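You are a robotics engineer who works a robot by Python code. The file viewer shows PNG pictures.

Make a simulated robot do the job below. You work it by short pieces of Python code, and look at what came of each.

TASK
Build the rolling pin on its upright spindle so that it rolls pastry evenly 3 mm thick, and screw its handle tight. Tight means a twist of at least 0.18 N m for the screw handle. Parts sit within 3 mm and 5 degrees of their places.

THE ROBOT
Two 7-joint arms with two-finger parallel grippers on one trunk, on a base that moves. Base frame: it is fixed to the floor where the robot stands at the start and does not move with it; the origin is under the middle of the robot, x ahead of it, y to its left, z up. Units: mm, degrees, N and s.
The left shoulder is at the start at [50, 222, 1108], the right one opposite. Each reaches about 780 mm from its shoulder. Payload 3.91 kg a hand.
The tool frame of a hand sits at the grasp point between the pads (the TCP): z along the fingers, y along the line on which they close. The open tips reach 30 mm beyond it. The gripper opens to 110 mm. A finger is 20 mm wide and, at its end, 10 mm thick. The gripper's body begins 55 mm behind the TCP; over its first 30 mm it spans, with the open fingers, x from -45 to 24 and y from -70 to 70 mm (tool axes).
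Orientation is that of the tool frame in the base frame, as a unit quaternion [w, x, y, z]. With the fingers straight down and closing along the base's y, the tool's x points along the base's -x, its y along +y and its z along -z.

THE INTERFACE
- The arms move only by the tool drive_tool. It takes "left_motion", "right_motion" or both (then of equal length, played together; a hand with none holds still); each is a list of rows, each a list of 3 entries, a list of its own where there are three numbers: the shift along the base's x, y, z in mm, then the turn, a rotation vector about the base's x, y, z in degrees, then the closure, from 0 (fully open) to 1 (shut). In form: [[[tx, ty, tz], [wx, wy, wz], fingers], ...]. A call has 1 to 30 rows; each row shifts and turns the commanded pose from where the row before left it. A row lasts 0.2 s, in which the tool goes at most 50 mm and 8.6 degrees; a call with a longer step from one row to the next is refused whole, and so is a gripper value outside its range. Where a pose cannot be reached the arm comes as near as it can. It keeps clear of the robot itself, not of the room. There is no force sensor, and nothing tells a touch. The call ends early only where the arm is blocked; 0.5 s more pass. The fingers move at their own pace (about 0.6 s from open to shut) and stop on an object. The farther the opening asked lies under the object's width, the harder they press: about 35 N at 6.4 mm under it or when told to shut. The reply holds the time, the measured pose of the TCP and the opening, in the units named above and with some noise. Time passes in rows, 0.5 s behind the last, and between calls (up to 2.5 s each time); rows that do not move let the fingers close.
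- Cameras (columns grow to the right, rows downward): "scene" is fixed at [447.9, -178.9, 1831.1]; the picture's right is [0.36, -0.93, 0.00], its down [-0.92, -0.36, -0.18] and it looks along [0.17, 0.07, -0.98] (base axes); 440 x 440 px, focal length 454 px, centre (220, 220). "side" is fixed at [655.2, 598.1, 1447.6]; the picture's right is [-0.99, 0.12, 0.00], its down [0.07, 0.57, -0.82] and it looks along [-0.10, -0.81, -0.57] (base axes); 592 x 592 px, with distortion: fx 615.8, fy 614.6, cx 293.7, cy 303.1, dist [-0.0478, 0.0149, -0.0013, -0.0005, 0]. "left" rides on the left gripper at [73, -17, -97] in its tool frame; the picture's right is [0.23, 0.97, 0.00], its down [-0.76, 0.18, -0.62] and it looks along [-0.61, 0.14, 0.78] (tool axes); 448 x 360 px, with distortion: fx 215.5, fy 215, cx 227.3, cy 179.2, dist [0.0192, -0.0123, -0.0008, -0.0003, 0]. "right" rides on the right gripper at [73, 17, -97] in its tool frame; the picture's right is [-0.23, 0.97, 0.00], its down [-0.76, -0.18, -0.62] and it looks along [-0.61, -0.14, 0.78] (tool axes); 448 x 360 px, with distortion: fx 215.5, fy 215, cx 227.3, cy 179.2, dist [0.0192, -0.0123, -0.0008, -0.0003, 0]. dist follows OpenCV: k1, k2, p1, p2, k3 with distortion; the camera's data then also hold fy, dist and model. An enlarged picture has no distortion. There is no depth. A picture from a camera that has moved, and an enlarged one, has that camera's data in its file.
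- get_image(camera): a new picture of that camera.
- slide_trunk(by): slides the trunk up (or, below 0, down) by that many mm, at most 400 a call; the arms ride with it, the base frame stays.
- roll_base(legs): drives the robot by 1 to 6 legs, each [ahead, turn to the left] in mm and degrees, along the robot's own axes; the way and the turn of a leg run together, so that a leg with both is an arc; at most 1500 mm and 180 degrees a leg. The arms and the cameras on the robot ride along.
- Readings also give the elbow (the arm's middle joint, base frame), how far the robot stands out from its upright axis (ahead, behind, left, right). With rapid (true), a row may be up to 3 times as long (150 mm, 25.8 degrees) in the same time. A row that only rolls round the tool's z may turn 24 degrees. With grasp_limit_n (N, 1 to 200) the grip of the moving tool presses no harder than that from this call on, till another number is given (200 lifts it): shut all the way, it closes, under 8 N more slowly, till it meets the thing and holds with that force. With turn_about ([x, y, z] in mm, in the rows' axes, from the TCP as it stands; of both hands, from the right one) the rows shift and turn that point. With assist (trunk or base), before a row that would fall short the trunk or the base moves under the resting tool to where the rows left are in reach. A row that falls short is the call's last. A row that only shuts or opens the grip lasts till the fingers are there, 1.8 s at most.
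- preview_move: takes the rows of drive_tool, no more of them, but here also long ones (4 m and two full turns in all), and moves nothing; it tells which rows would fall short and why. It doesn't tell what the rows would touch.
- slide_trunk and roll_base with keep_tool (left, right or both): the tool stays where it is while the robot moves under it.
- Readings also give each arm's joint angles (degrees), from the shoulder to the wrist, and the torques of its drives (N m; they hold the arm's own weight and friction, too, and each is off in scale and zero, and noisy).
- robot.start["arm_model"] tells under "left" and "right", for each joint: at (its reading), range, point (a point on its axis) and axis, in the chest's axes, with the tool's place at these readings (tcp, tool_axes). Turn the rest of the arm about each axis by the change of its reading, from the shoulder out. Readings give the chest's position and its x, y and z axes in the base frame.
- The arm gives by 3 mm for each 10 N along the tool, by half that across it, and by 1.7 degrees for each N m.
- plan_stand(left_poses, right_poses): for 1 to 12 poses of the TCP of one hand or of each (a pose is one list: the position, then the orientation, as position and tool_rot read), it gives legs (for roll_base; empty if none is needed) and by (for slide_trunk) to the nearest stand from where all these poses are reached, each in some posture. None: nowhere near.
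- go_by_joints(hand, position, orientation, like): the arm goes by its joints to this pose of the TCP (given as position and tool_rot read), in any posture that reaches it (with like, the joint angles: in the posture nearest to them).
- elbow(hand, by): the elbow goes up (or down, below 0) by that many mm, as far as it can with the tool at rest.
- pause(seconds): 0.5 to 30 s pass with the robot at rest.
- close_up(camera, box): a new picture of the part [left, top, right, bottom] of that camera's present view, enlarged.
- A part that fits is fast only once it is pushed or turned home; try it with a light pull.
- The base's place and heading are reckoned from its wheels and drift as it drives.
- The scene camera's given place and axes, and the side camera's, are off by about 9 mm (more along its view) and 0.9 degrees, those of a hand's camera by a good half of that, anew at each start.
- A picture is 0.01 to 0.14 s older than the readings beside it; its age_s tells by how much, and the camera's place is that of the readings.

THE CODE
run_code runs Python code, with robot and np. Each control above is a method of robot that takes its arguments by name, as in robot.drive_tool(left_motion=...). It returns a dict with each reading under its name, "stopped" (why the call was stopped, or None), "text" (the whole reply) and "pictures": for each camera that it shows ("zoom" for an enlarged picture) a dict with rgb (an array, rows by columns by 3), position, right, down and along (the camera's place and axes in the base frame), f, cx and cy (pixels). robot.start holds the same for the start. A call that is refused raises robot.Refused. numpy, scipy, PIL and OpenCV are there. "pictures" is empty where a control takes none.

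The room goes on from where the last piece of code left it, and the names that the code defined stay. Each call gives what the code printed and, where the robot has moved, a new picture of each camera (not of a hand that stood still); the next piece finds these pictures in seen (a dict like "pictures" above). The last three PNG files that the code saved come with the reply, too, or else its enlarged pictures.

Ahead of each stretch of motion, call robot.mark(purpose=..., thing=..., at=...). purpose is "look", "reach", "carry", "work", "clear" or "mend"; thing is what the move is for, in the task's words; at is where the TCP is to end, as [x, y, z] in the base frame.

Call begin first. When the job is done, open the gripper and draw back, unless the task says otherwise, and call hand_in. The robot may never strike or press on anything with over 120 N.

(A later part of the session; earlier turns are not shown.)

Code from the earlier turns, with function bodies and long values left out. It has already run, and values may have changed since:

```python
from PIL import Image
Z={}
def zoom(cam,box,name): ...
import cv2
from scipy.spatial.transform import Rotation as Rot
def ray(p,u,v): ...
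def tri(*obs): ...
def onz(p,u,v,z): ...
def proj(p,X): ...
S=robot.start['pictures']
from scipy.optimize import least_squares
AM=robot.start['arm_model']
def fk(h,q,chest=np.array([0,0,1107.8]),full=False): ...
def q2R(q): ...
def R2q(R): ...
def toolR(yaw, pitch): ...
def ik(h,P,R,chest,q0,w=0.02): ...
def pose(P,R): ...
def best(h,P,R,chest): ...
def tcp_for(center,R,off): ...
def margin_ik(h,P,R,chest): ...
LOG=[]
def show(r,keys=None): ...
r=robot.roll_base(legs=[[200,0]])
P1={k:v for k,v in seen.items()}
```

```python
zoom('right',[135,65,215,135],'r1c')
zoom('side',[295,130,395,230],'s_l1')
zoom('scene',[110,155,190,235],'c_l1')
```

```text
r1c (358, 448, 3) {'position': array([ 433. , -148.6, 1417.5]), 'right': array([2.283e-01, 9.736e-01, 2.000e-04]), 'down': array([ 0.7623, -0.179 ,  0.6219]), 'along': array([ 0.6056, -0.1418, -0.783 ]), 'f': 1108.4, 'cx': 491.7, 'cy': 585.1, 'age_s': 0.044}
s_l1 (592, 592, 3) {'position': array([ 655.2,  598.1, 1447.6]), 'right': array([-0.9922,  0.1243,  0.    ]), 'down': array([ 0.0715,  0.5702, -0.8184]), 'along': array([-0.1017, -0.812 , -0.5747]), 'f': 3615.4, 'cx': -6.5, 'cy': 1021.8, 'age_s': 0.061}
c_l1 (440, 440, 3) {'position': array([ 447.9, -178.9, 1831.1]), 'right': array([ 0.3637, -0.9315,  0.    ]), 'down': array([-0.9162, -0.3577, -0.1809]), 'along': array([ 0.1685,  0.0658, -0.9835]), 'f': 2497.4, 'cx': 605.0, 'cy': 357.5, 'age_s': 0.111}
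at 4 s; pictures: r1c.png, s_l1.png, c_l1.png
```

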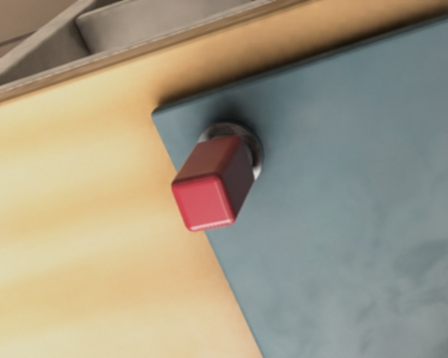

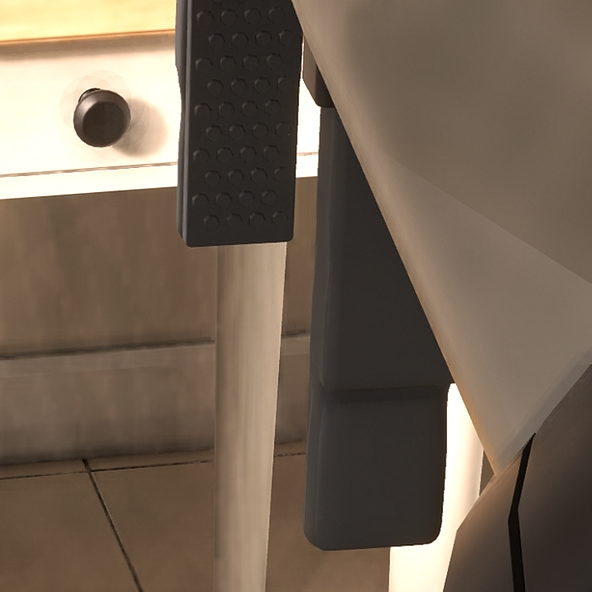

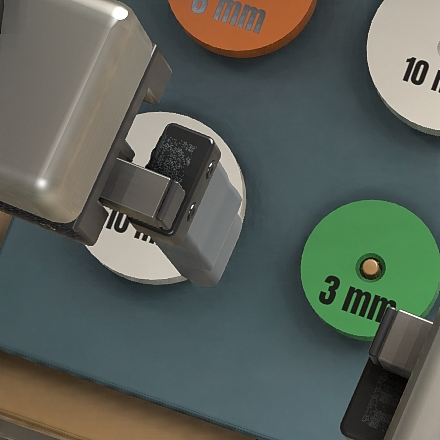

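```python
def zoomv(cam,box,name,pts=None,s=2):
    r=robot.close_up(camera=cam,box=box);p=r['pictures']['zoom'];Z[name]=p;p['rd']=r
    view(name,pts=pts,s=s);return p
def view(name,box=None,pts=None,s=2,gamma=0.7,out=None,grid=True):
    p=Z[name];im=p['rgb']
    if box is None: box=[0,0,im.shape[1],im.shape[0]]
    l,t,r_,b=box
    c=im[t:b,l:r_];c=(255*(c/255.)**gamma).astype(np.uint8)
    c=cv2.resize(c,None,fx=s,fy=s,interpolation=cv2.INTER_CUBIC).copy()
    if grid:
        st=50 if s<=3 else 20 if s<=6 else 10
        for x in range((l//st+1)*st,r_,st):
            X=int((x-l)*s);cv2.line(c,(X,0),(X,8),(255,255,0),1);cv2.putText(c,str(x),(X-10,20),0,0.4,(255,255,0),1)
        for y in range((t//st+1)*st,b,st):
            Y=int((y-t)*s);cv2.line(c,(0,Y),(8,Y),(255,255,0),1);cv2.putText(c,str(y),(10,Y+4),0,0.4,(255,255,0),1)
    if pts is not None:
        for u,v in pts:
            cv2.circle(c,(int(round((u-l)*s*4-2)),int(round((v-t)*s*4-2))),6,(255,0,255),-1,cv2.LINE_AA,2)
    Image.fromarray(c).save((out or name)+'.png')
def tool(r,h): return np.array(r[h+'_position']),q2R(r[h+'_tool_rot'])
rd1=LOG[-1]
def padpts(r,h,w=None):
    P,R=tool(r,h);w=w or r[h+'_grip_width']
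    return np.array([P+R@np.array([sx*10,sy*w/2,z]) for sy in (-1,1) for sx in (-1,1) for z in (30,10,-10,-30)])
p=zoomv('left',[70,95,170,195],'lfa');print(p['rd'].keys())
view('lfa',pts=proj(p,padpts(rd1,'left')))
p=zoomv('left',[295,140,415,250],'lfb');view('lfb',pts=proj(p,padpts(rd1,'left')))
view('s_l1',pts=proj(Z['s_l1'],padpts(rd1,'left')),s=1.5)
```

```text
dict_keys(['stopped', 'text', '3.59 times; it has an f, cx and cy of its own', 'pictures'])
at 4 s; pictures: lfa.png, lfb.png, s_l1.png
```

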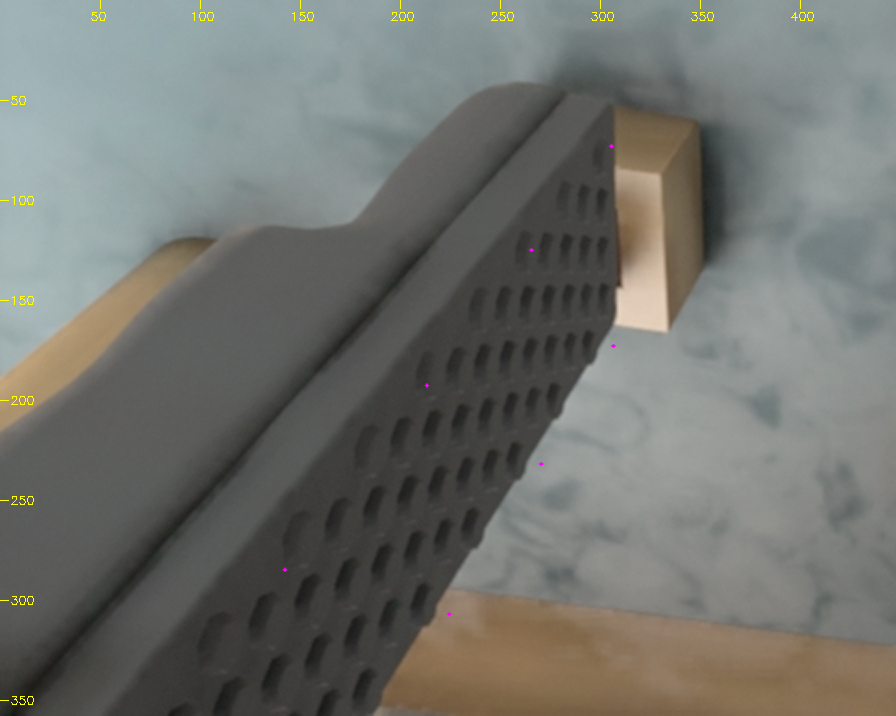

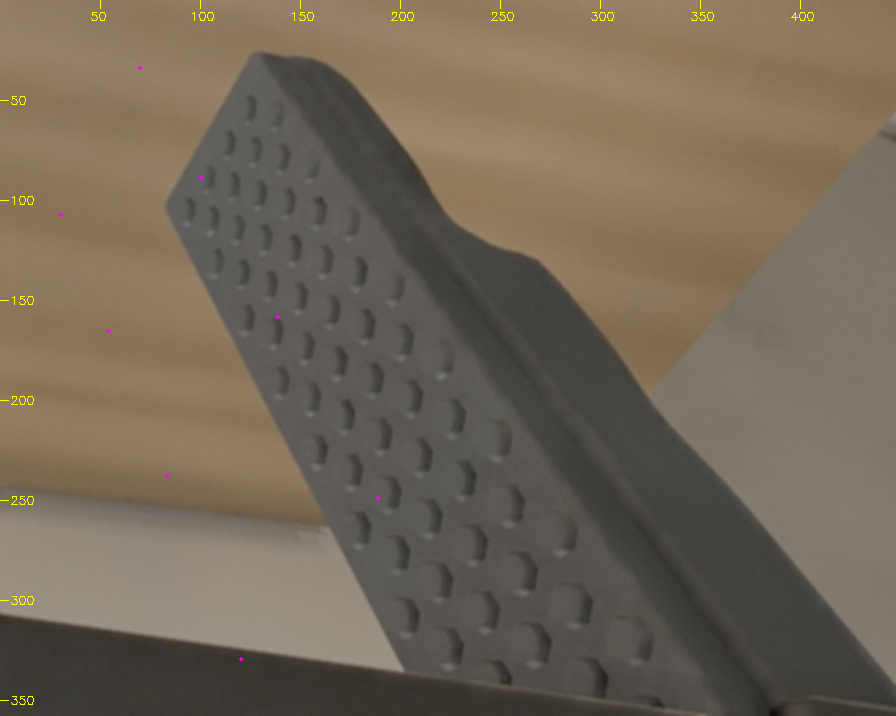

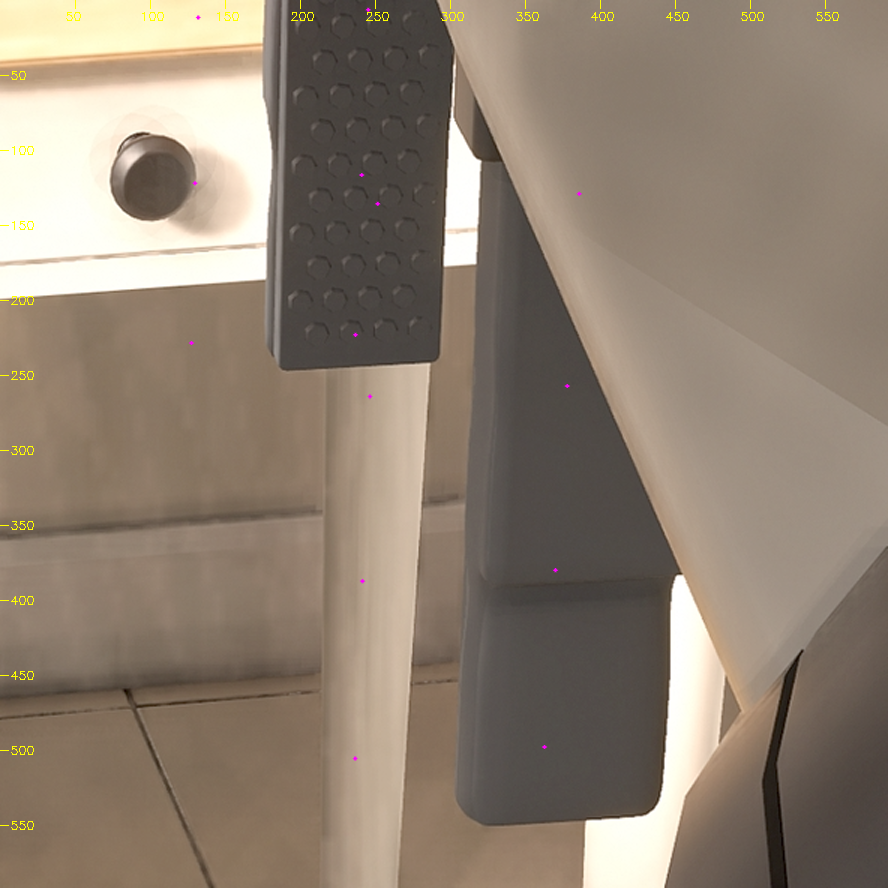

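```python
for i in range(4):
    r=robot.get_image(camera='left');p=r['pictures']['left']
    print([k for k in r.keys()], p['position'],p['along'],p['right'])
print(r['text'])
p=zoomv('right',[70,145,180,245],'rfa');view('rfa',pts=proj(p,padpts(rd1,'right')))
p=zoomv('right',[290,110,400,220],'rfb');view('rfb',pts=proj(p,padpts(rd1,'right')))
for rr in [robot.start]+LOG:
    for h in ['left','right']:
        P,R=tool(rr,h);Pf,Rf=fk(h,rr[h+'_joint angles'],np.array(rr['chest position']))
        s=''
        if h in rr['pictures']:
            p=rr['pictures'][h];s=(R.T@(p['position']-P)).round(1),(R.T@p['along']).round(4),(R.T@p['right']).round(4)
        print(h,(Pf-P).round(1),s)
```

```text
['stopped', 'text', 'taken', 'pictures'] [ 471.8   28.8 1318.8] [ 0.6074  0.1413 -0.7817] [-2.272e-01  9.738e-01 -5.000e-04]
['stopped', 'text', 'taken', 'pictures'] [ 471.8   28.8 1318.8] [ 0.6074  0.1413 -0.7817] [-2.272e-01  9.738e-01 -5.000e-04]
['stopped', 'text', 'taken', 'pictures'] [ 471.8   28.8 1318.8] [ 0.6074  0.1413 -0.7817] [-2.272e-01  9.738e-01 -5.000e-04]
['stopped', 'text', 'taken', 'pictures'] [ 471.8   28.8 1318.8] [ 0.6074  0.1413 -0.7817] [-2.272e-01  9.738e-01 -5.000e-04]
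taken
left [-0.1 -0.4 -0.1] (array([ 72.7, -18.3, -97. ]), array([-0.61  ,  0.1411,  0.7798]), array([0.227 , 0.9739, 0.0014]))
right [-0.5 -1.7 -0.7] (array([ 73.4,  14.9, -96.6]), array([-0.6069, -0.1404,  0.7823]), array([-0.2267,  0.974 , -0.001 ]))
left [-0.7  0.2 -0.9] 
right [-0.3 -0.1  0.5] 
left [0.5 1.6 0.9] 
right [ 0.7  0.9 -0.4]
at 4 s; pictures: rfa.png, rfb.png
```

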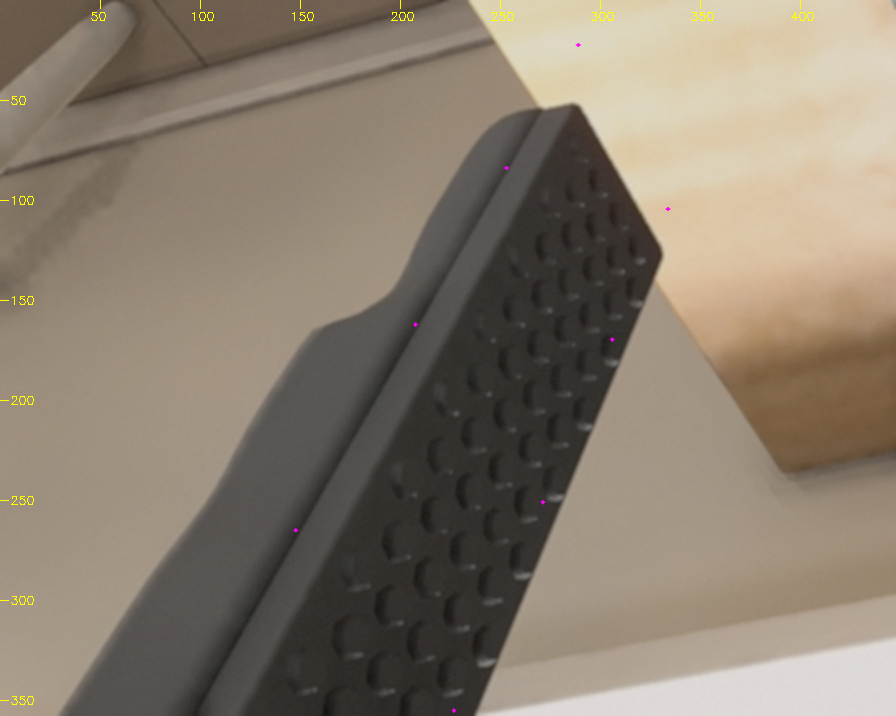

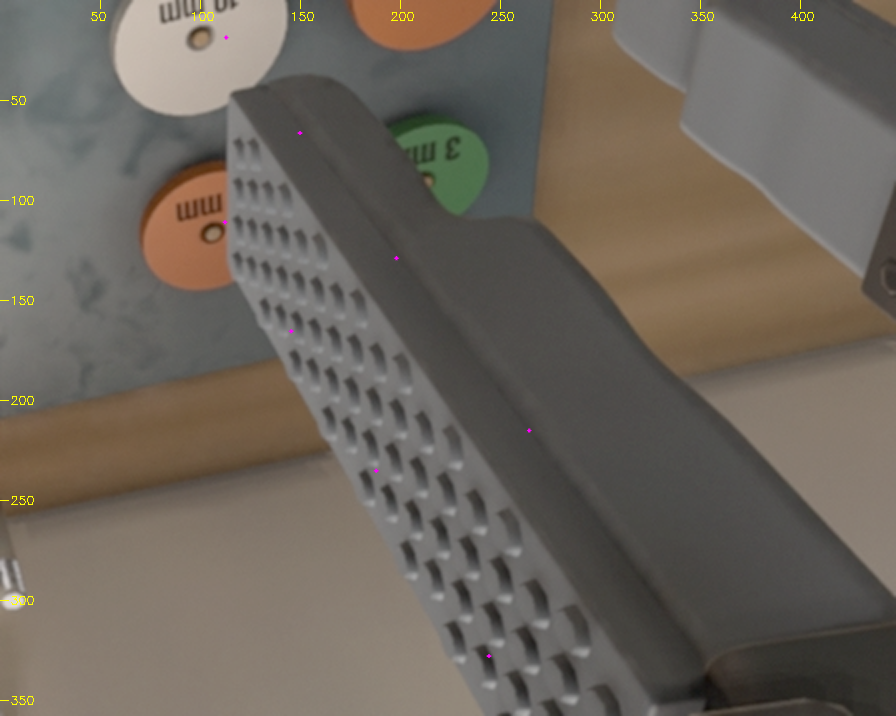

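```python
# nominal hand-camera mounts
def camR(p): return np.stack([p['right'],p['down'],p['along']],1)
def orth(R):
    u,_,vt=np.linalg.svd(R);return u@vt
MN={}
for h,sg in (('left',1),('right',-1)):
    al=np.array([-0.6085,0.1407*sg,0.781]);al/=np.linalg.norm(al)
    ri=np.array([0.2255*sg,0.9742,0]);ri-=al*(ri@al);ri/=np.linalg.norm(ri)
    MN[h]=(np.array([73,-17*sg,-97.]),np.stack([ri,np.cross(al,ri),al],1))
def best_tool(r,h,pic=None):
    P,R=tool(r,h)
    Pf,Rf=fk(h,r[h+'_joint angles'],np.zeros(3));C=np.array(r['chest axes']).T
    Pf=np.array(r['chest position'])+C@Pf;Rf=C@Rf
    Ps=[P,Pf];Rs_=[R,Rf]
    if pic is not None:
        Rt=orth(camR(pic))@MN[h][1].T;Ps.append(pic['position']-Rt@MN[h][0]);Rs_.append(Rt)
    return np.mean(Ps,0),orth(sum(Rs_)),Ps
for h in ('left','right'):
    print(np.round(best_tool(rd1,h,P1[h])[2],1), np.round(best_tool(robot.start,h,S[h])[2],1))
# poses: name -> (hand,P,R,stand)
POSE={}
for h in ('left','right'):
    POSE[h[0]+'0']=(h,*best_tool(robot.start,h,S[h])[:2],0)
    POSE[h[0]+'1']=(h,*best_tool(rd1,h,P1[h])[:2],1)
IM={}
for n in Z:
    if n.startswith('s_'): IM[n]='side'
    elif n.startswith('c_'): IM[n]='scene'
IM.update({'r0':'r0','l0':'l0','l0b':'l0','l1':'l1','lfa':'l1','lfb':'l1','r1a':'r1','r1b':'r1','r1c':'r1','rfa':'r1','rfb':'r1'})
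OBS=[] # image, point, u, v, sigma
def add(im,sig=1.0,**k):
    for n,(u,v) in k.items(): OBS.append((im,n,u,v,sig))
add('s_g1',g1=(287.5,267));add('c_g1',g1=(221.5,229));add('s_g2',g2=(287,274))
add('c_rings',g2=(215.5,71),o1=(334,109),o2=(168,190),w1=(289,230),w2=(119.5,315))
add('s_rings',o1=(100,231),o2=(295,346),w1=(286,206.5),w2=(493,318))
add('l1',g1=(157.5,78.5),w2=(270.5,99),w1=(146.5,189.5),o2=(246.5,205.5),o1=(137,278),g2=(227,290.5))
add('r1b',g1=(167.5,135),w2=(278,102.5),w1=(174,236),o2=(273,210.5),o1=(179.5,319))
add('l0',g1=(226.5,175),w2=(333,188),w1=(220,251),o2=(316,262))
add('r0',g1=(361,121),w1=(363,184.5),o1=(365.5,238),col=(262,247))
add('s_tops',1.5,tip=(417,80),bar=(192,277));add('c_spin',tip=(262,47),col=(211,289));add('s_base',1.5,col=(295,181));add('c_barrel',bar=(271,159.5))
add('r1a',tip=(330.5,316.5),bar=(142,310.5),col=(280,117))
add('s_handle',2,han=(284,165),mc=(366,316));add('c_handle',2,han=(241,209),mc=(262,326));add('r1c',2,han=(203,203),mc=(152,114))
add('s_base',1.5,b1=(201,366),b2=(426,340),b3=(411,205),b4=(199,228))
add('c_spin',1.5,b1=(161,227),b2=(113,358),b3=(251,403),b4=(297,271))
add('r1a',1.5,b1=(311,118),b4=(251,132));add('lfa',2,b2=(330.5,86.5),b1=(333.5,165.5))
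# pad corners: (pose, sx, sy)
PAD=[('lfa','l1',1,-1,306,51),('lfa','l1',-1,-1,307.5,163),('lfb','l1',1,1,128,24.5),('lfb','l1',-1,1,82,103),
('rfa','r1',1,-1,289,51),('rfa','r1',-1,-1,332,127),('rfb','r1',1,1,114,46),('rfb','r1',-1,1,114.5,138),
('s_l1','l1',-1,-1,187,247),('s_l1','l1',1,-1,292.5,241),('s_lg','l0',-1,-1,232,367),('s_lg','l0',1,-1,285,365),('s_rg','r0',-1,-1,165,510),('s_rg','r0',1,-1,231,507)]
PAD=[(*a,110.) for a in PAD]
PADL=[('lfa','l1',-1,-1,188,352),('lfa','l1',1,-1,68,358),('lfb','l1',-1,1,202,334),('rfa','r1',-1,-1,238,352),('rfa','r1',1,-1,124,355),('rfb','r1',-1,1,246,356),('rfb','r1',1,1,325,355)]
PADL=[(*a,110.) for a in PADL]
X0=dict(g1=[611,-4,816],g2=[810,98,816],o1=[814,3,816],o2=[709,95,816],w1=[713,0,816],w2=[607,92,816],tip=[728,-136,1116],col=[728,-136,876],bar=[805,-274,1000],han=[575,-338,878],mc=[547,-373,798],b1=[755,-108,842],b2=[699,-109,842],b3=[702,-164,842],b4=[757,-162,842])
def rv(v): return Rot.from_rotvec(np.radians(v)).as_matrix()
CAL={}
def get_pose(V,k):
    h,P,R,st=POSE[k];d=V['p_'+k]
    P=P+d[:3];R=rv(d[3:])@R
    if st==0:
        D=V['drift'];Rd=rv([0,0,D[2]]);P=Rd@P+np.array([D[0],D[1],0]);R=Rd@R
    return h,P,R
def cam_of(V,src):
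    if src in ('side','scene'):
        R=orth(camR(S[src]));d=V[src];return S[src]['position']+R@d[:3],R@rv(d[3:])
    h,P,R=get_pose(V,src);d=V[h];t,Rm=MN[h]
    return P+R@(t+Rm@d[:3]),R@Rm@rv(d[3:])
def pj(p,C,X):
    c=(np.atleast_2d(X)-C[0])@C[1]
    return np.stack([p['f']*c[:,0]/c[:,2]+p['cx'],p['f']*c[:,1]/c[:,2]+p['cy']],1)
EXTRA=[]
def BA(verbose=True):
    pri={'side':[4,4,7,.5,.5,.5],'scene':[4,4,7,.5,.5,.5],'left':[3,3,5,.35,.35,.35],'right':[3,3,5,.35,.35,.35],'drift':[4,3,.3],'pad':[.4,.4,.4]}
    for k in POSE: pri['p_'+k]=[.5,.5,.5,.08,.08,.08]
    init={k:np.array(CAL.get(k,np.zeros(len(v))),float) for k,v in pri.items()}
    for k,v in X0.items(): init[k]=np.array(CAL.get(k,v),float)
    keys=list(init);sz=np.cumsum([0]+[len(init[k]) for k in keys])
    def un(x): return {k:x[sz[i]:sz[i+1]] for i,k in enumerate(keys)}
    def res(x,det=False):
        V=un(x);out=[];names=[]
        C={s:cam_of(V,s) for s in set(IM.values())}
        for k,s in pri.items(): out.append(V[k]/np.array(s));names.append('prior '+k)
        for im,n,u,v,s in OBS: out.append((pj(Z[im],C[IM[im]],V[n])[0]-[u,v])/s);names.append(im+' '+n)
        pd=V['pad']
        for im,k,sx,sy,u,v,w in PAD:
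            h,P,R=get_pose(V,k);X=P+R@np.array([sx*(10+pd[0]),sy*(w/2+pd[1]),30+pd[2]])
            out.append((pj(Z[im],C[IM[im]],X)[0]-[u,v])/1.2);names.append(f'{im} pad{sx}{sy}')
        for im,k,sx,sy,u,v,w in PADL:
            h,P,R=get_pose(V,k);X=[P+R@np.array([sx*(10+pd[0]),sy*(w/2+pd[1]),z]) for z in (30,-30)]
            a,b=pj(Z[im],C[IM[im]],np.array(X));d=(b-a)/np.linalg.norm(b-a)
            out.append([((u-a[0])*d[1]-(v-a[1])*d[0])/2]);names.append(f'{im} padl{sx}{sy}')
        zs=np.array([V[k][2] for k in ('g1','g2','o1','o2','w1','w2')]);out.append((zs-zs.mean())/.15);names.append('level')
        zs=np.array([V[k][2] for k in ('b1','b2','b3','b4')]);out.append((zs-zs.mean())/.15);names.append('levelb')
        out.append((V['tip']-V['col'])[:2]/1.0);names.append('vert')
        for fn in EXTRA:
            for nm,o in fn(V,C): out.append(o);names.append(nm)
        if det: return list(zip(names,out))
        return np.concatenate(out)
    s=least_squares(res,np.concatenate([init[k] for k in keys]),loss='soft_l1',f_scale=2,x_scale='jac')
    V=un(s.x);CAL.update(V);sd_=un(np.sqrt(np.diag(np.linalg.pinv(s.jac.T@s.jac))))
    if verbose:
        print('cost',s.cost)
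        for k in keys: print(k,V[k].round(2),'+-',sd_[k].round(2))
        for n,o in res(s.x,True):
            if np.abs(o).max()>2: print('  big',n,np.round(o,1)[:8])
    return V
np.set_printoptions(suppress=True,linewidth=160)
V=BA()
```

```text
[[ 544.7   45.1 1220. ]
 [ 545.2   46.5 1220.8]
 [ 544.7   45.9 1221.7]] [[ 338.5   47.  1121.2]
 [ 338.4   46.6 1121.1]
 [ 339.    45.7 1121.3]]
[[ 504.4 -166.2 1321. ]
 [ 505.1 -165.5 1320.4]
 [ 505.6 -165.7 1320.3]] [[ 298.8 -164.  1221.5]
 [ 298.3 -165.7 1220.8]
 [ 298.2 -166.1 1220.9]]
cost 36.42923491653786
side [-4.44 -0.67 -1.68  0.26 -0.57  0.18] +- [1.66 1.77 2.61 0.14 0.13 0.11]
scene [-7.85 -3.13 -5.72  0.06 -0.49 -0.58] +- [2.24 1.84 2.56 0.12 0.15 0.14]
left [-5.63  1.32 11.54  0.08  0.1   0.43] +- [0.41 0.42 0.95 0.13 0.15 0.09]
right [ 0.95 -5.79  0.18 -0.48 -0.06  0.1 ] +- [0.37 0.41 1.   0.11 0.13 0.09]
drift [ 3.39 -0.7   0.13] +- [1.06 1.57 0.13]
pad [-0.23  0.68 -0.04] +- [0.09 0.37 0.4 ]
p_l0 [-0.23  0.07  0.24  0.01  0.    0.  ] +- [0.46 0.47 0.45 0.08 0.07 0.07]
p_l1 [-0.16 -0.18 -0.27 -0.04  0.03 -0.01] +- [0.47 0.48 0.42 0.08 0.07 0.08]
p_r0 [ 0.28 -0.09 -0.14  0.   -0.04 -0.01] +- [0.47 0.47 0.44 0.08 0.07 0.08]
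p_r1 [ 0.04  0.11  0.11  0.04 -0.01 -0.01] +- [0.47 0.48 0.47 0.07 0.07 0.07]
g1 [615.59   8.6  835.58] +- [0.85 1.03 1.67]
g2 [809.6  113.04 835.59] +- [1.33 1.28 1.68]
o1 [814.37  18.86 835.6 ] +- [1.34 1.26 1.69]
o2 [710.4  108.01 835.62] +- [1.09 1.22 1.68]
w1 [714.92  13.66 835.6 ] +- [1.07 1.15 1.68]
w2 [610.78 102.91 835.6 ] +- [0.92 1.14 1.68]
tip [ 731.55 -120.46 1126.61] +- [0.88 0.91 0.9 ]
col [ 731.75 -120.11  893.04] +- [1.01 1.05 1.62]
bar [ 808.35 -255.99 1014.66] +- [1.25 1.27 1.46]
han [ 582.56 -322.78  892.59] +- [1.05 1.51 2.03]
mc [ 555.44 -357.09  814.36] +- [1.18 1.75 2.5 ]
b1 [757.52 -91.75 860.23] +- [1.13 1.15 1.74]
b2 [702.66 -94.13 860.27] +- [1.   1.11 1.74]
b3 [ 705.94 -148.32  860.27] +- [1.04 1.18 1.74]
b4 [ 760.26 -145.87  860.26] +- [1.16 1.21 1.75]
  big prior left [-1.9  0.4  2.3  0.2  0.3  1.2]
  big rfb pad-11 [-0.8 -3.3]
  big lfa padl1-1 [2.3]
  big rfb padl-11 [3.]
at 4 s; pictures: none, as the robot has not moved
```

```python
from scipy.interpolate import PchipInterpolator, CubicSpline
CMD={'left':dict(P=np.array([544.9,45.8,1220.8]),R=toolR(180,90),g=0.0),'right':dict(P=np.array([505.0,-165.8,1320.6]),R=toolR(180,90),g=0.0)}
def ease(n):
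    t=np.arange(1,n+1)/n;a=0.25
    f=np.where(t<a,t*t/(2*a*(1-a)),np.where(t>1-a,1-(1-t)**2/(2*a*(1-a)),(t-a/2)/(1-a)));return f
def rows_from(h,poses):
    P,R=CMD[h]['P'],CMD[h]['R'];rows=[]
    for p,r,g in poses:
        rows.append([[float(x) for x in p-P],[float(x) for x in np.degrees(Rot.from_matrix(r@R.T).as_rotvec())],float(np.clip(g,0,1))]);P,R=p,r
    return rows
def spline(keys,n):
    # keys: (s, x,y,z, yaw,pitch, grip)
    k=np.array(keys,float);f=PchipInterpolator(k[:,0],k[:,1:]);v=f(ease(n)*k[-1,0])
    return [(a[:3],toolR(a[3],a[4]),a[5]) for a in v]
def stats(rows): return max(np.linalg.norm(r[0]) for r in rows).round(1),max(np.linalg.norm(r[1]) for r in rows).round(1),len(rows)
def go(left=None,right=None,preview=False,**kw):
    a={}
    if left is not None: a['left_motion']=rows_from('left',left)
    if right is not None: a['right_motion']=rows_from('right',right)
    print({k:stats(v) for k,v in a.items()})
    if preview:
        print(robot.preview_move(**a)['text']);return
    r=robot.drive_tool(**a,**kw);LOG.append(r)
    for h,ps in (('left',left),('right',right)):
        if ps is not None: CMD[h]=dict(P=np.array(ps[-1][0],float),R=ps[-1][1],g=float(ps[-1][2]))
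    print('stopped:',r['stopped'],'clock',r['clock'],'chest',r['chest position'])
    if r['stopped']: print(r['text'])
    for h in ('left','right'):
        P,R,Ps=best_tool(r,h,r['pictures'].get(h))
        print(h,P.round(1),'err',(P-CMD[h]['P']).round(1),np.degrees(Rot.from_matrix(R@CMD[h]['R'].T).as_rotvec()).round(2),'w',r[h+'_grip_width'],'q',r[h+'_joint angles'],'tau',r[h+'_joint torques'])
    return r
OFF=np.array([-4,0,22.])
RL=toolR(-55,38);RR=toolR(35,30)
g1c=np.array([615.6,8.6,829.]);pre1=tcp_for(g1c,RL,OFF)-RL[:,2]*45+[0,0,25]
barg=np.array([808.3,-256,950.]);preb=tcp_for(barg,RR,[0,0,10])-np.array([np.cos(np.radians(35)),np.sin(np.radians(35)),0])*80+[0,0,35]
print(pre1,preb)
Lp=spline([[0,*CMD['left']['P'],180,90,0],[.5,565,60,1070,255,76,.15],[1,*pre1,305,38,.31]],26)
Rp=spline([[0,*CMD['right']['P'],180,90,0],[.5,600,-270,1180,100,72,.1],[1,*preb,35,30,.27]],26)
go(Lp,Rp,preview=True)
```

```text
[586.72956087  49.8312601  898.40136186] [ 735.67377166 -306.85343256  990.        ]
{'left_motion': (np.float64(17.9), np.float64(8.1), 26), 'right_motion': (np.float64(24.9), np.float64(8.5), 26)}
every row is in reach
at 4 s; pictures: scene, side
```

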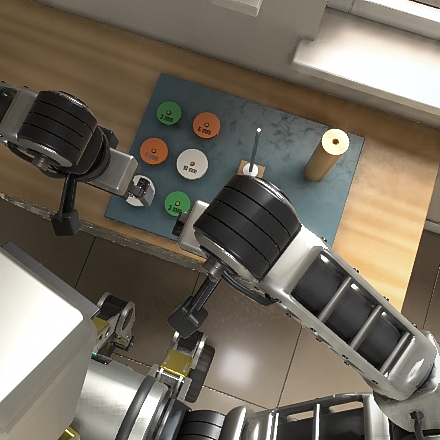

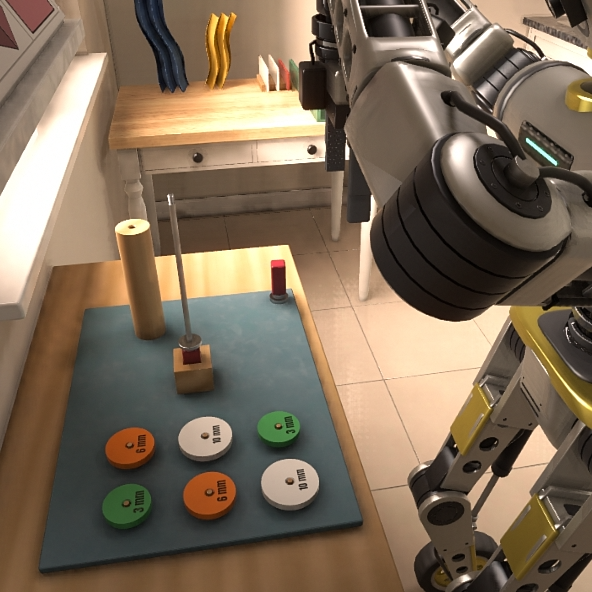

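```python
robot.mark(purpose='reach',thing='first 3 mm ring (left hand); barrel (right hand)',at=[float(x) for x in pre1])
rd2=go(Lp,Rp)
```

```text
{'left_motion': (np.float64(17.9), np.float64(8.1), 26), 'right_motion': (np.float64(24.9), np.float64(8.5), 26)}
stopped: None clock 9.5 chest [206.9, -0.1, 1205.5]
left [587.3  50.  897.9] err [ 0.6  0.2 -0.5] [ 0.09  0.03 -0.08] w 75.6 q [54.0, 51.0, -92.2, 123.2, -158.6, 32.5, 41.9] tau [8.82, 1.24, 4.81, 3.57, -0.29, -0.53, -0.04]
right [ 735.9 -306.9  990.2] err [ 0.3 -0.   0.2] [-0.04 -0.05 -0.16] w 80.2 q [94.8, 73.6, -118.9, 100.4, -45.4, 9.1, -51.4] tau [6.36, -0.47, 3.68, 0.54, 0.04, -0.36, -0.09]
at 10 s; pictures: scene, right, left, side
```

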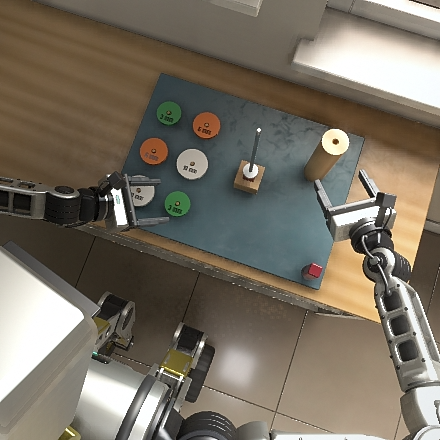

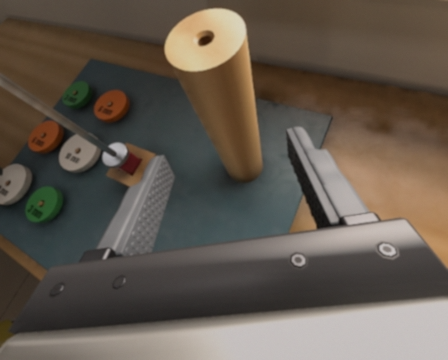

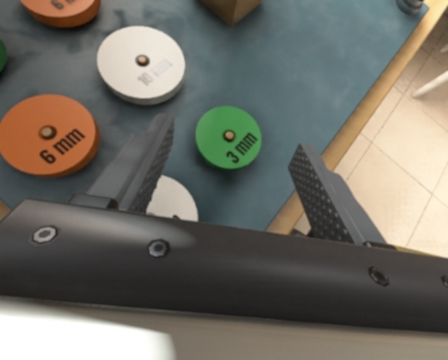

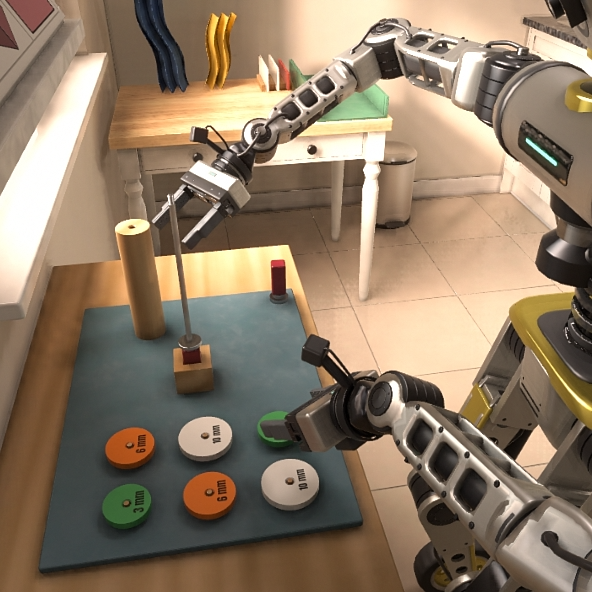

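```python
def addpose(k,h,r,pic):
    POSE[k]=(h,*best_tool(r,h,pic)[:2],1);CAL['p_'+k]=np.zeros(6)
addpose('l2','left',rd2,seen['left']);addpose('r2','right',rd2,seen['right'])
def zz(cam,box,name,src=None):
    r=robot.close_up(camera=cam,box=box);Z[name]=r['pictures']['zoom'];IM[name]=src or cam;return Z[name]
def cp(name,X): return pj(Z[name],cam_of(CAL,IM[name]),np.array(X,float))
def padX(k,w):
    h,P,R=get_pose(CAL,k);pd=CAL['pad']
    return [P+R@np.array([sx*(10+pd[0]),sy*(w/2+pd[1]),30+pd[2]]) for sy in(-1,1) for sx in (-1,1)]
def allX(): return [CAL[k] for k in X0]
zz('left',[140,80,320,200],'l2a','l2');view('l2a',pts=cp('l2a',allX()+padX('l2',75.6)))
zz('left',[0,10,200,180],'l2b','l2');view('l2b',pts=cp('l2b',allX()))
zz('right',[0,70,180,230],'r2a','r2');view('r2a',pts=cp('r2a',allX()+padX('r2',80.2)))
```

```text
at 10 s; pictures: l2a.png, l2b.png, r2a.png
```

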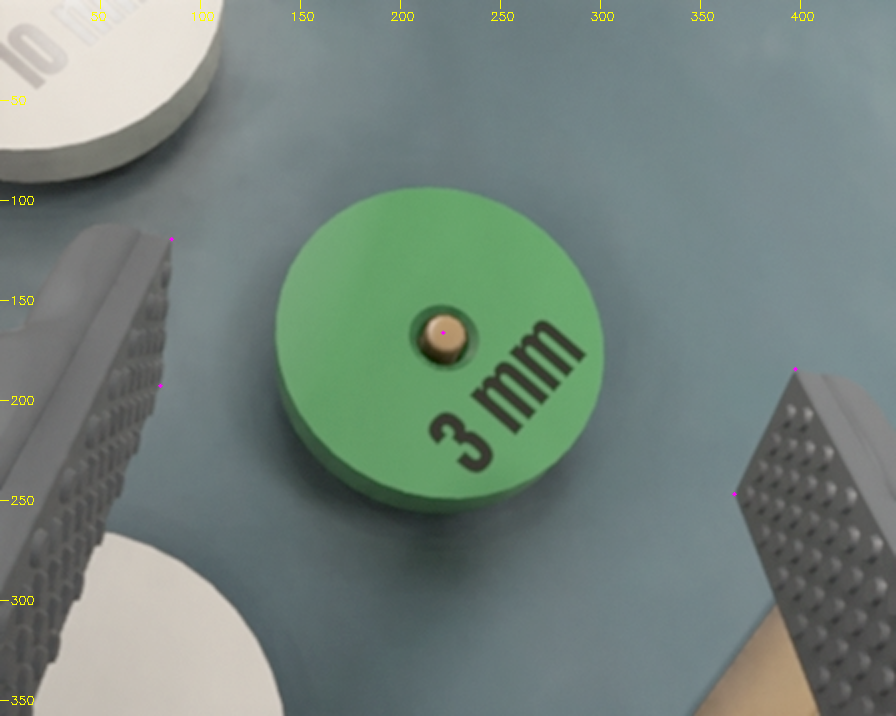

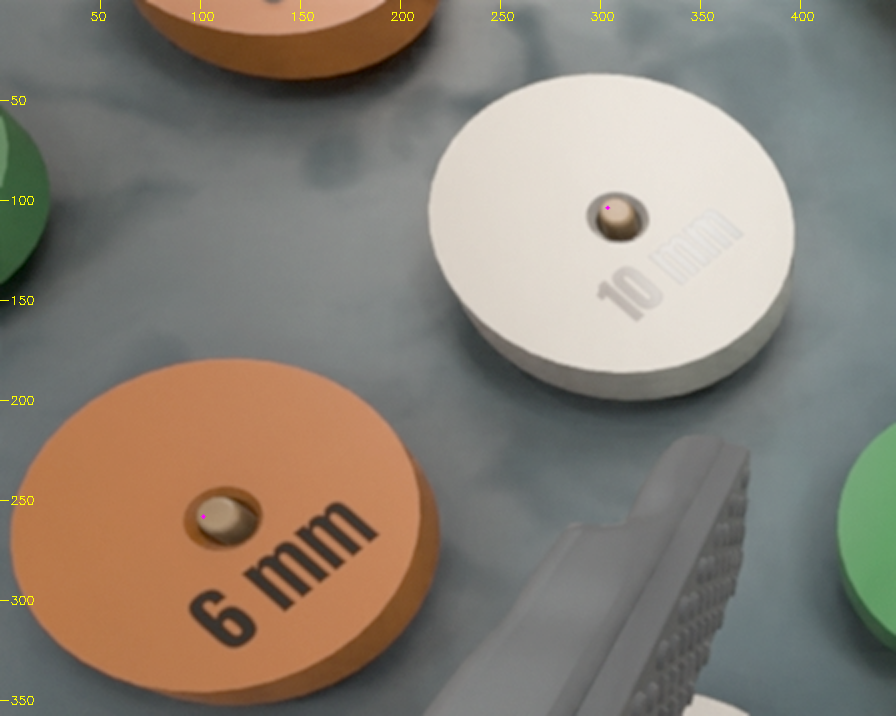

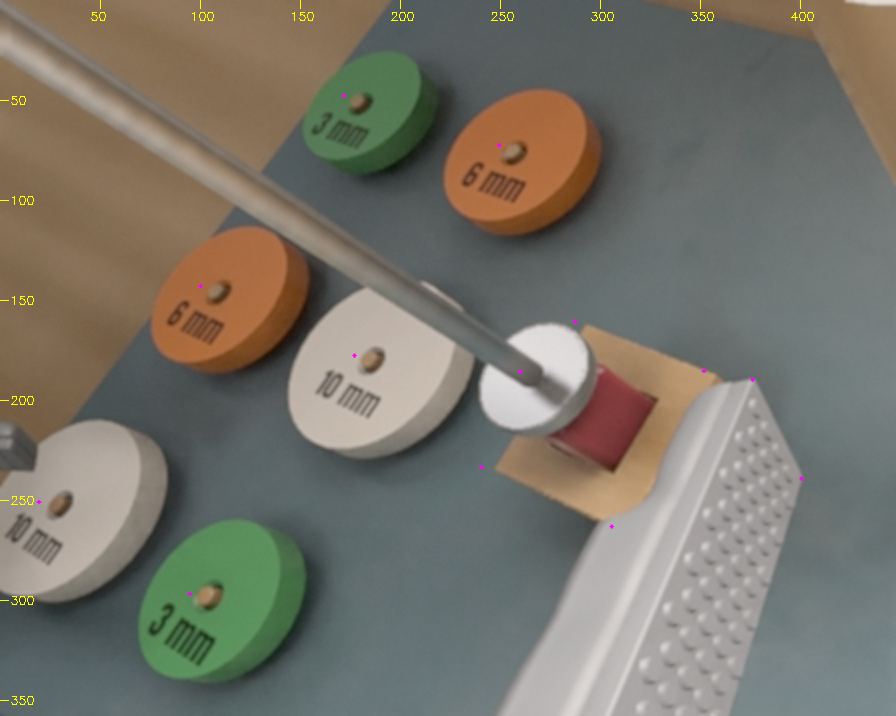

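```python
zz('right',[140,0,340,190],'r2b','r2');view('r2b',pts=cp('r2b',allX()+padX('r2',80.2)))
zz('side',[135,170,235,270],'s2a');view('s2a',pts=cp('s2a',allX()+padX('r2',80.2)),s=1.5)
zz('scene',[305,155,385,235],'c2a');view('c2a',pts=cp('c2a',allX()+padX('r2',80.2)))
```

```text
at 10 s; pictures: r2b.png, s2a.png, c2a.png
```

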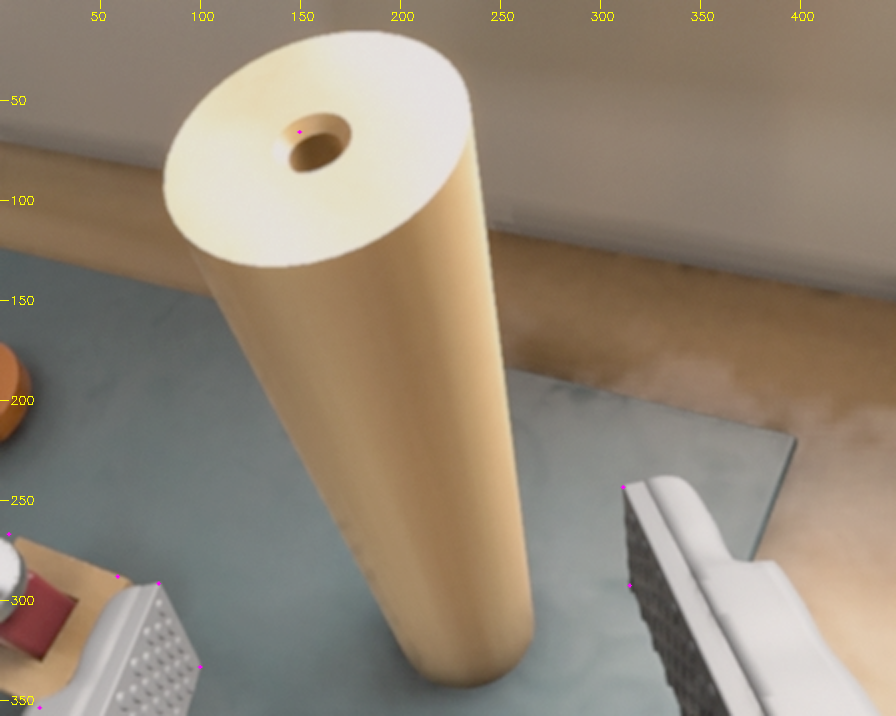

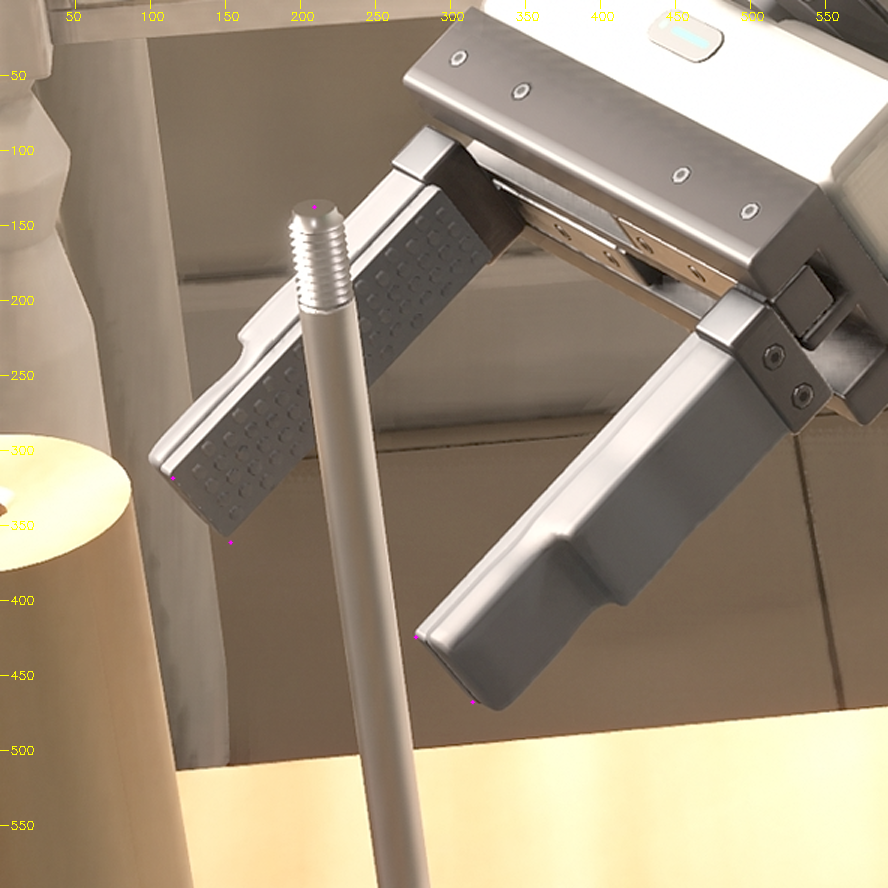

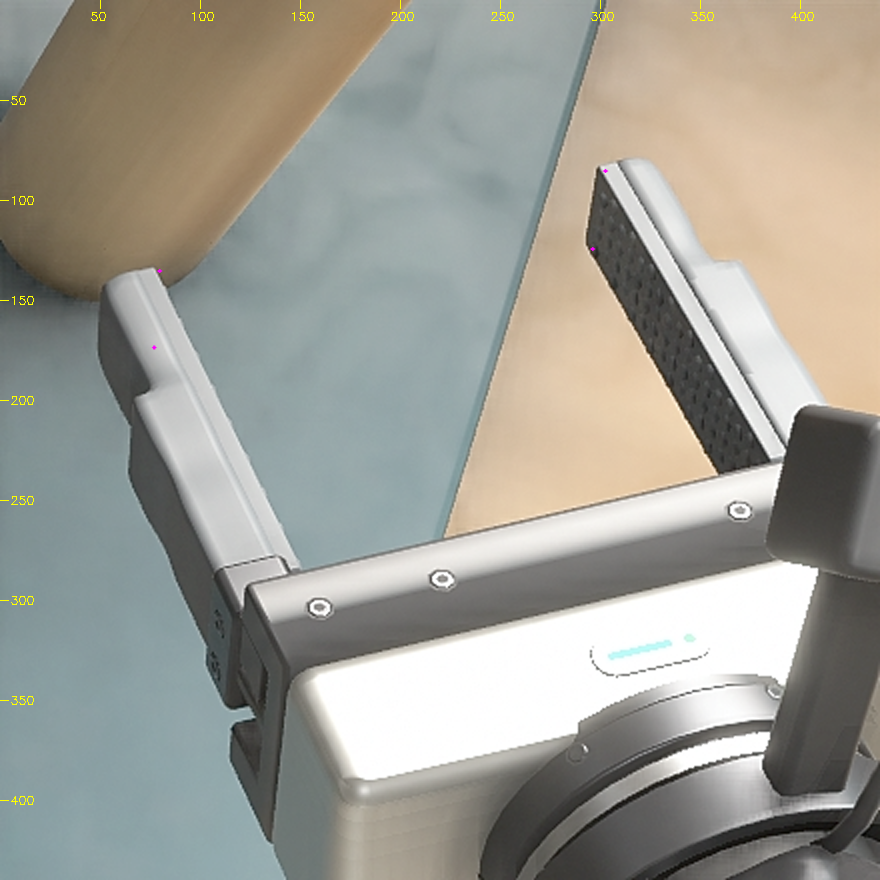

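```python
zz('scene',[100,160,180,240],'c2b');view('c2b',pts=cp('c2b',allX()+padX('l2',75.6)))
zz('side',[240,370,340,470],'s2b');view('s2b',pts=cp('s2b',allX()+padX('l2',75.6)),s=1.5)
zz('left',[20,190,180,290],'l2s1','l2');zz('left',[330,230,448,320],'l2s2','l2')
zz('right',[30,240,150,320],'r2s1','r2');zz('right',[270,210,420,300],'r2s2','r2')
for n in ('l2s1','l2s2','r2s1','r2s2'): view(n,s=1,out='tmp_'+n)
ims=[np.array(Image.open('tmp_'+n+'.png')) for n in ('l2s1','l2s2','r2s1','r2s2')]
Image.fromarray(np.vstack([np.hstack(ims[:2]),np.hstack(ims[2:])])).save('scr.png')
view('c2b',pts=cp('c2b',allX()+padX('l2',75.6)));view('s2b',pts=cp('s2b',allX()+padX('l2',75.6)),s=1.5)
import os
for n in ('l2s1','l2s2','r2s1','r2s2'): os.remove('tmp_'+n+'.png')
```

```text
at 10 s; pictures: scr.png, c2b.png, s2b.png
```

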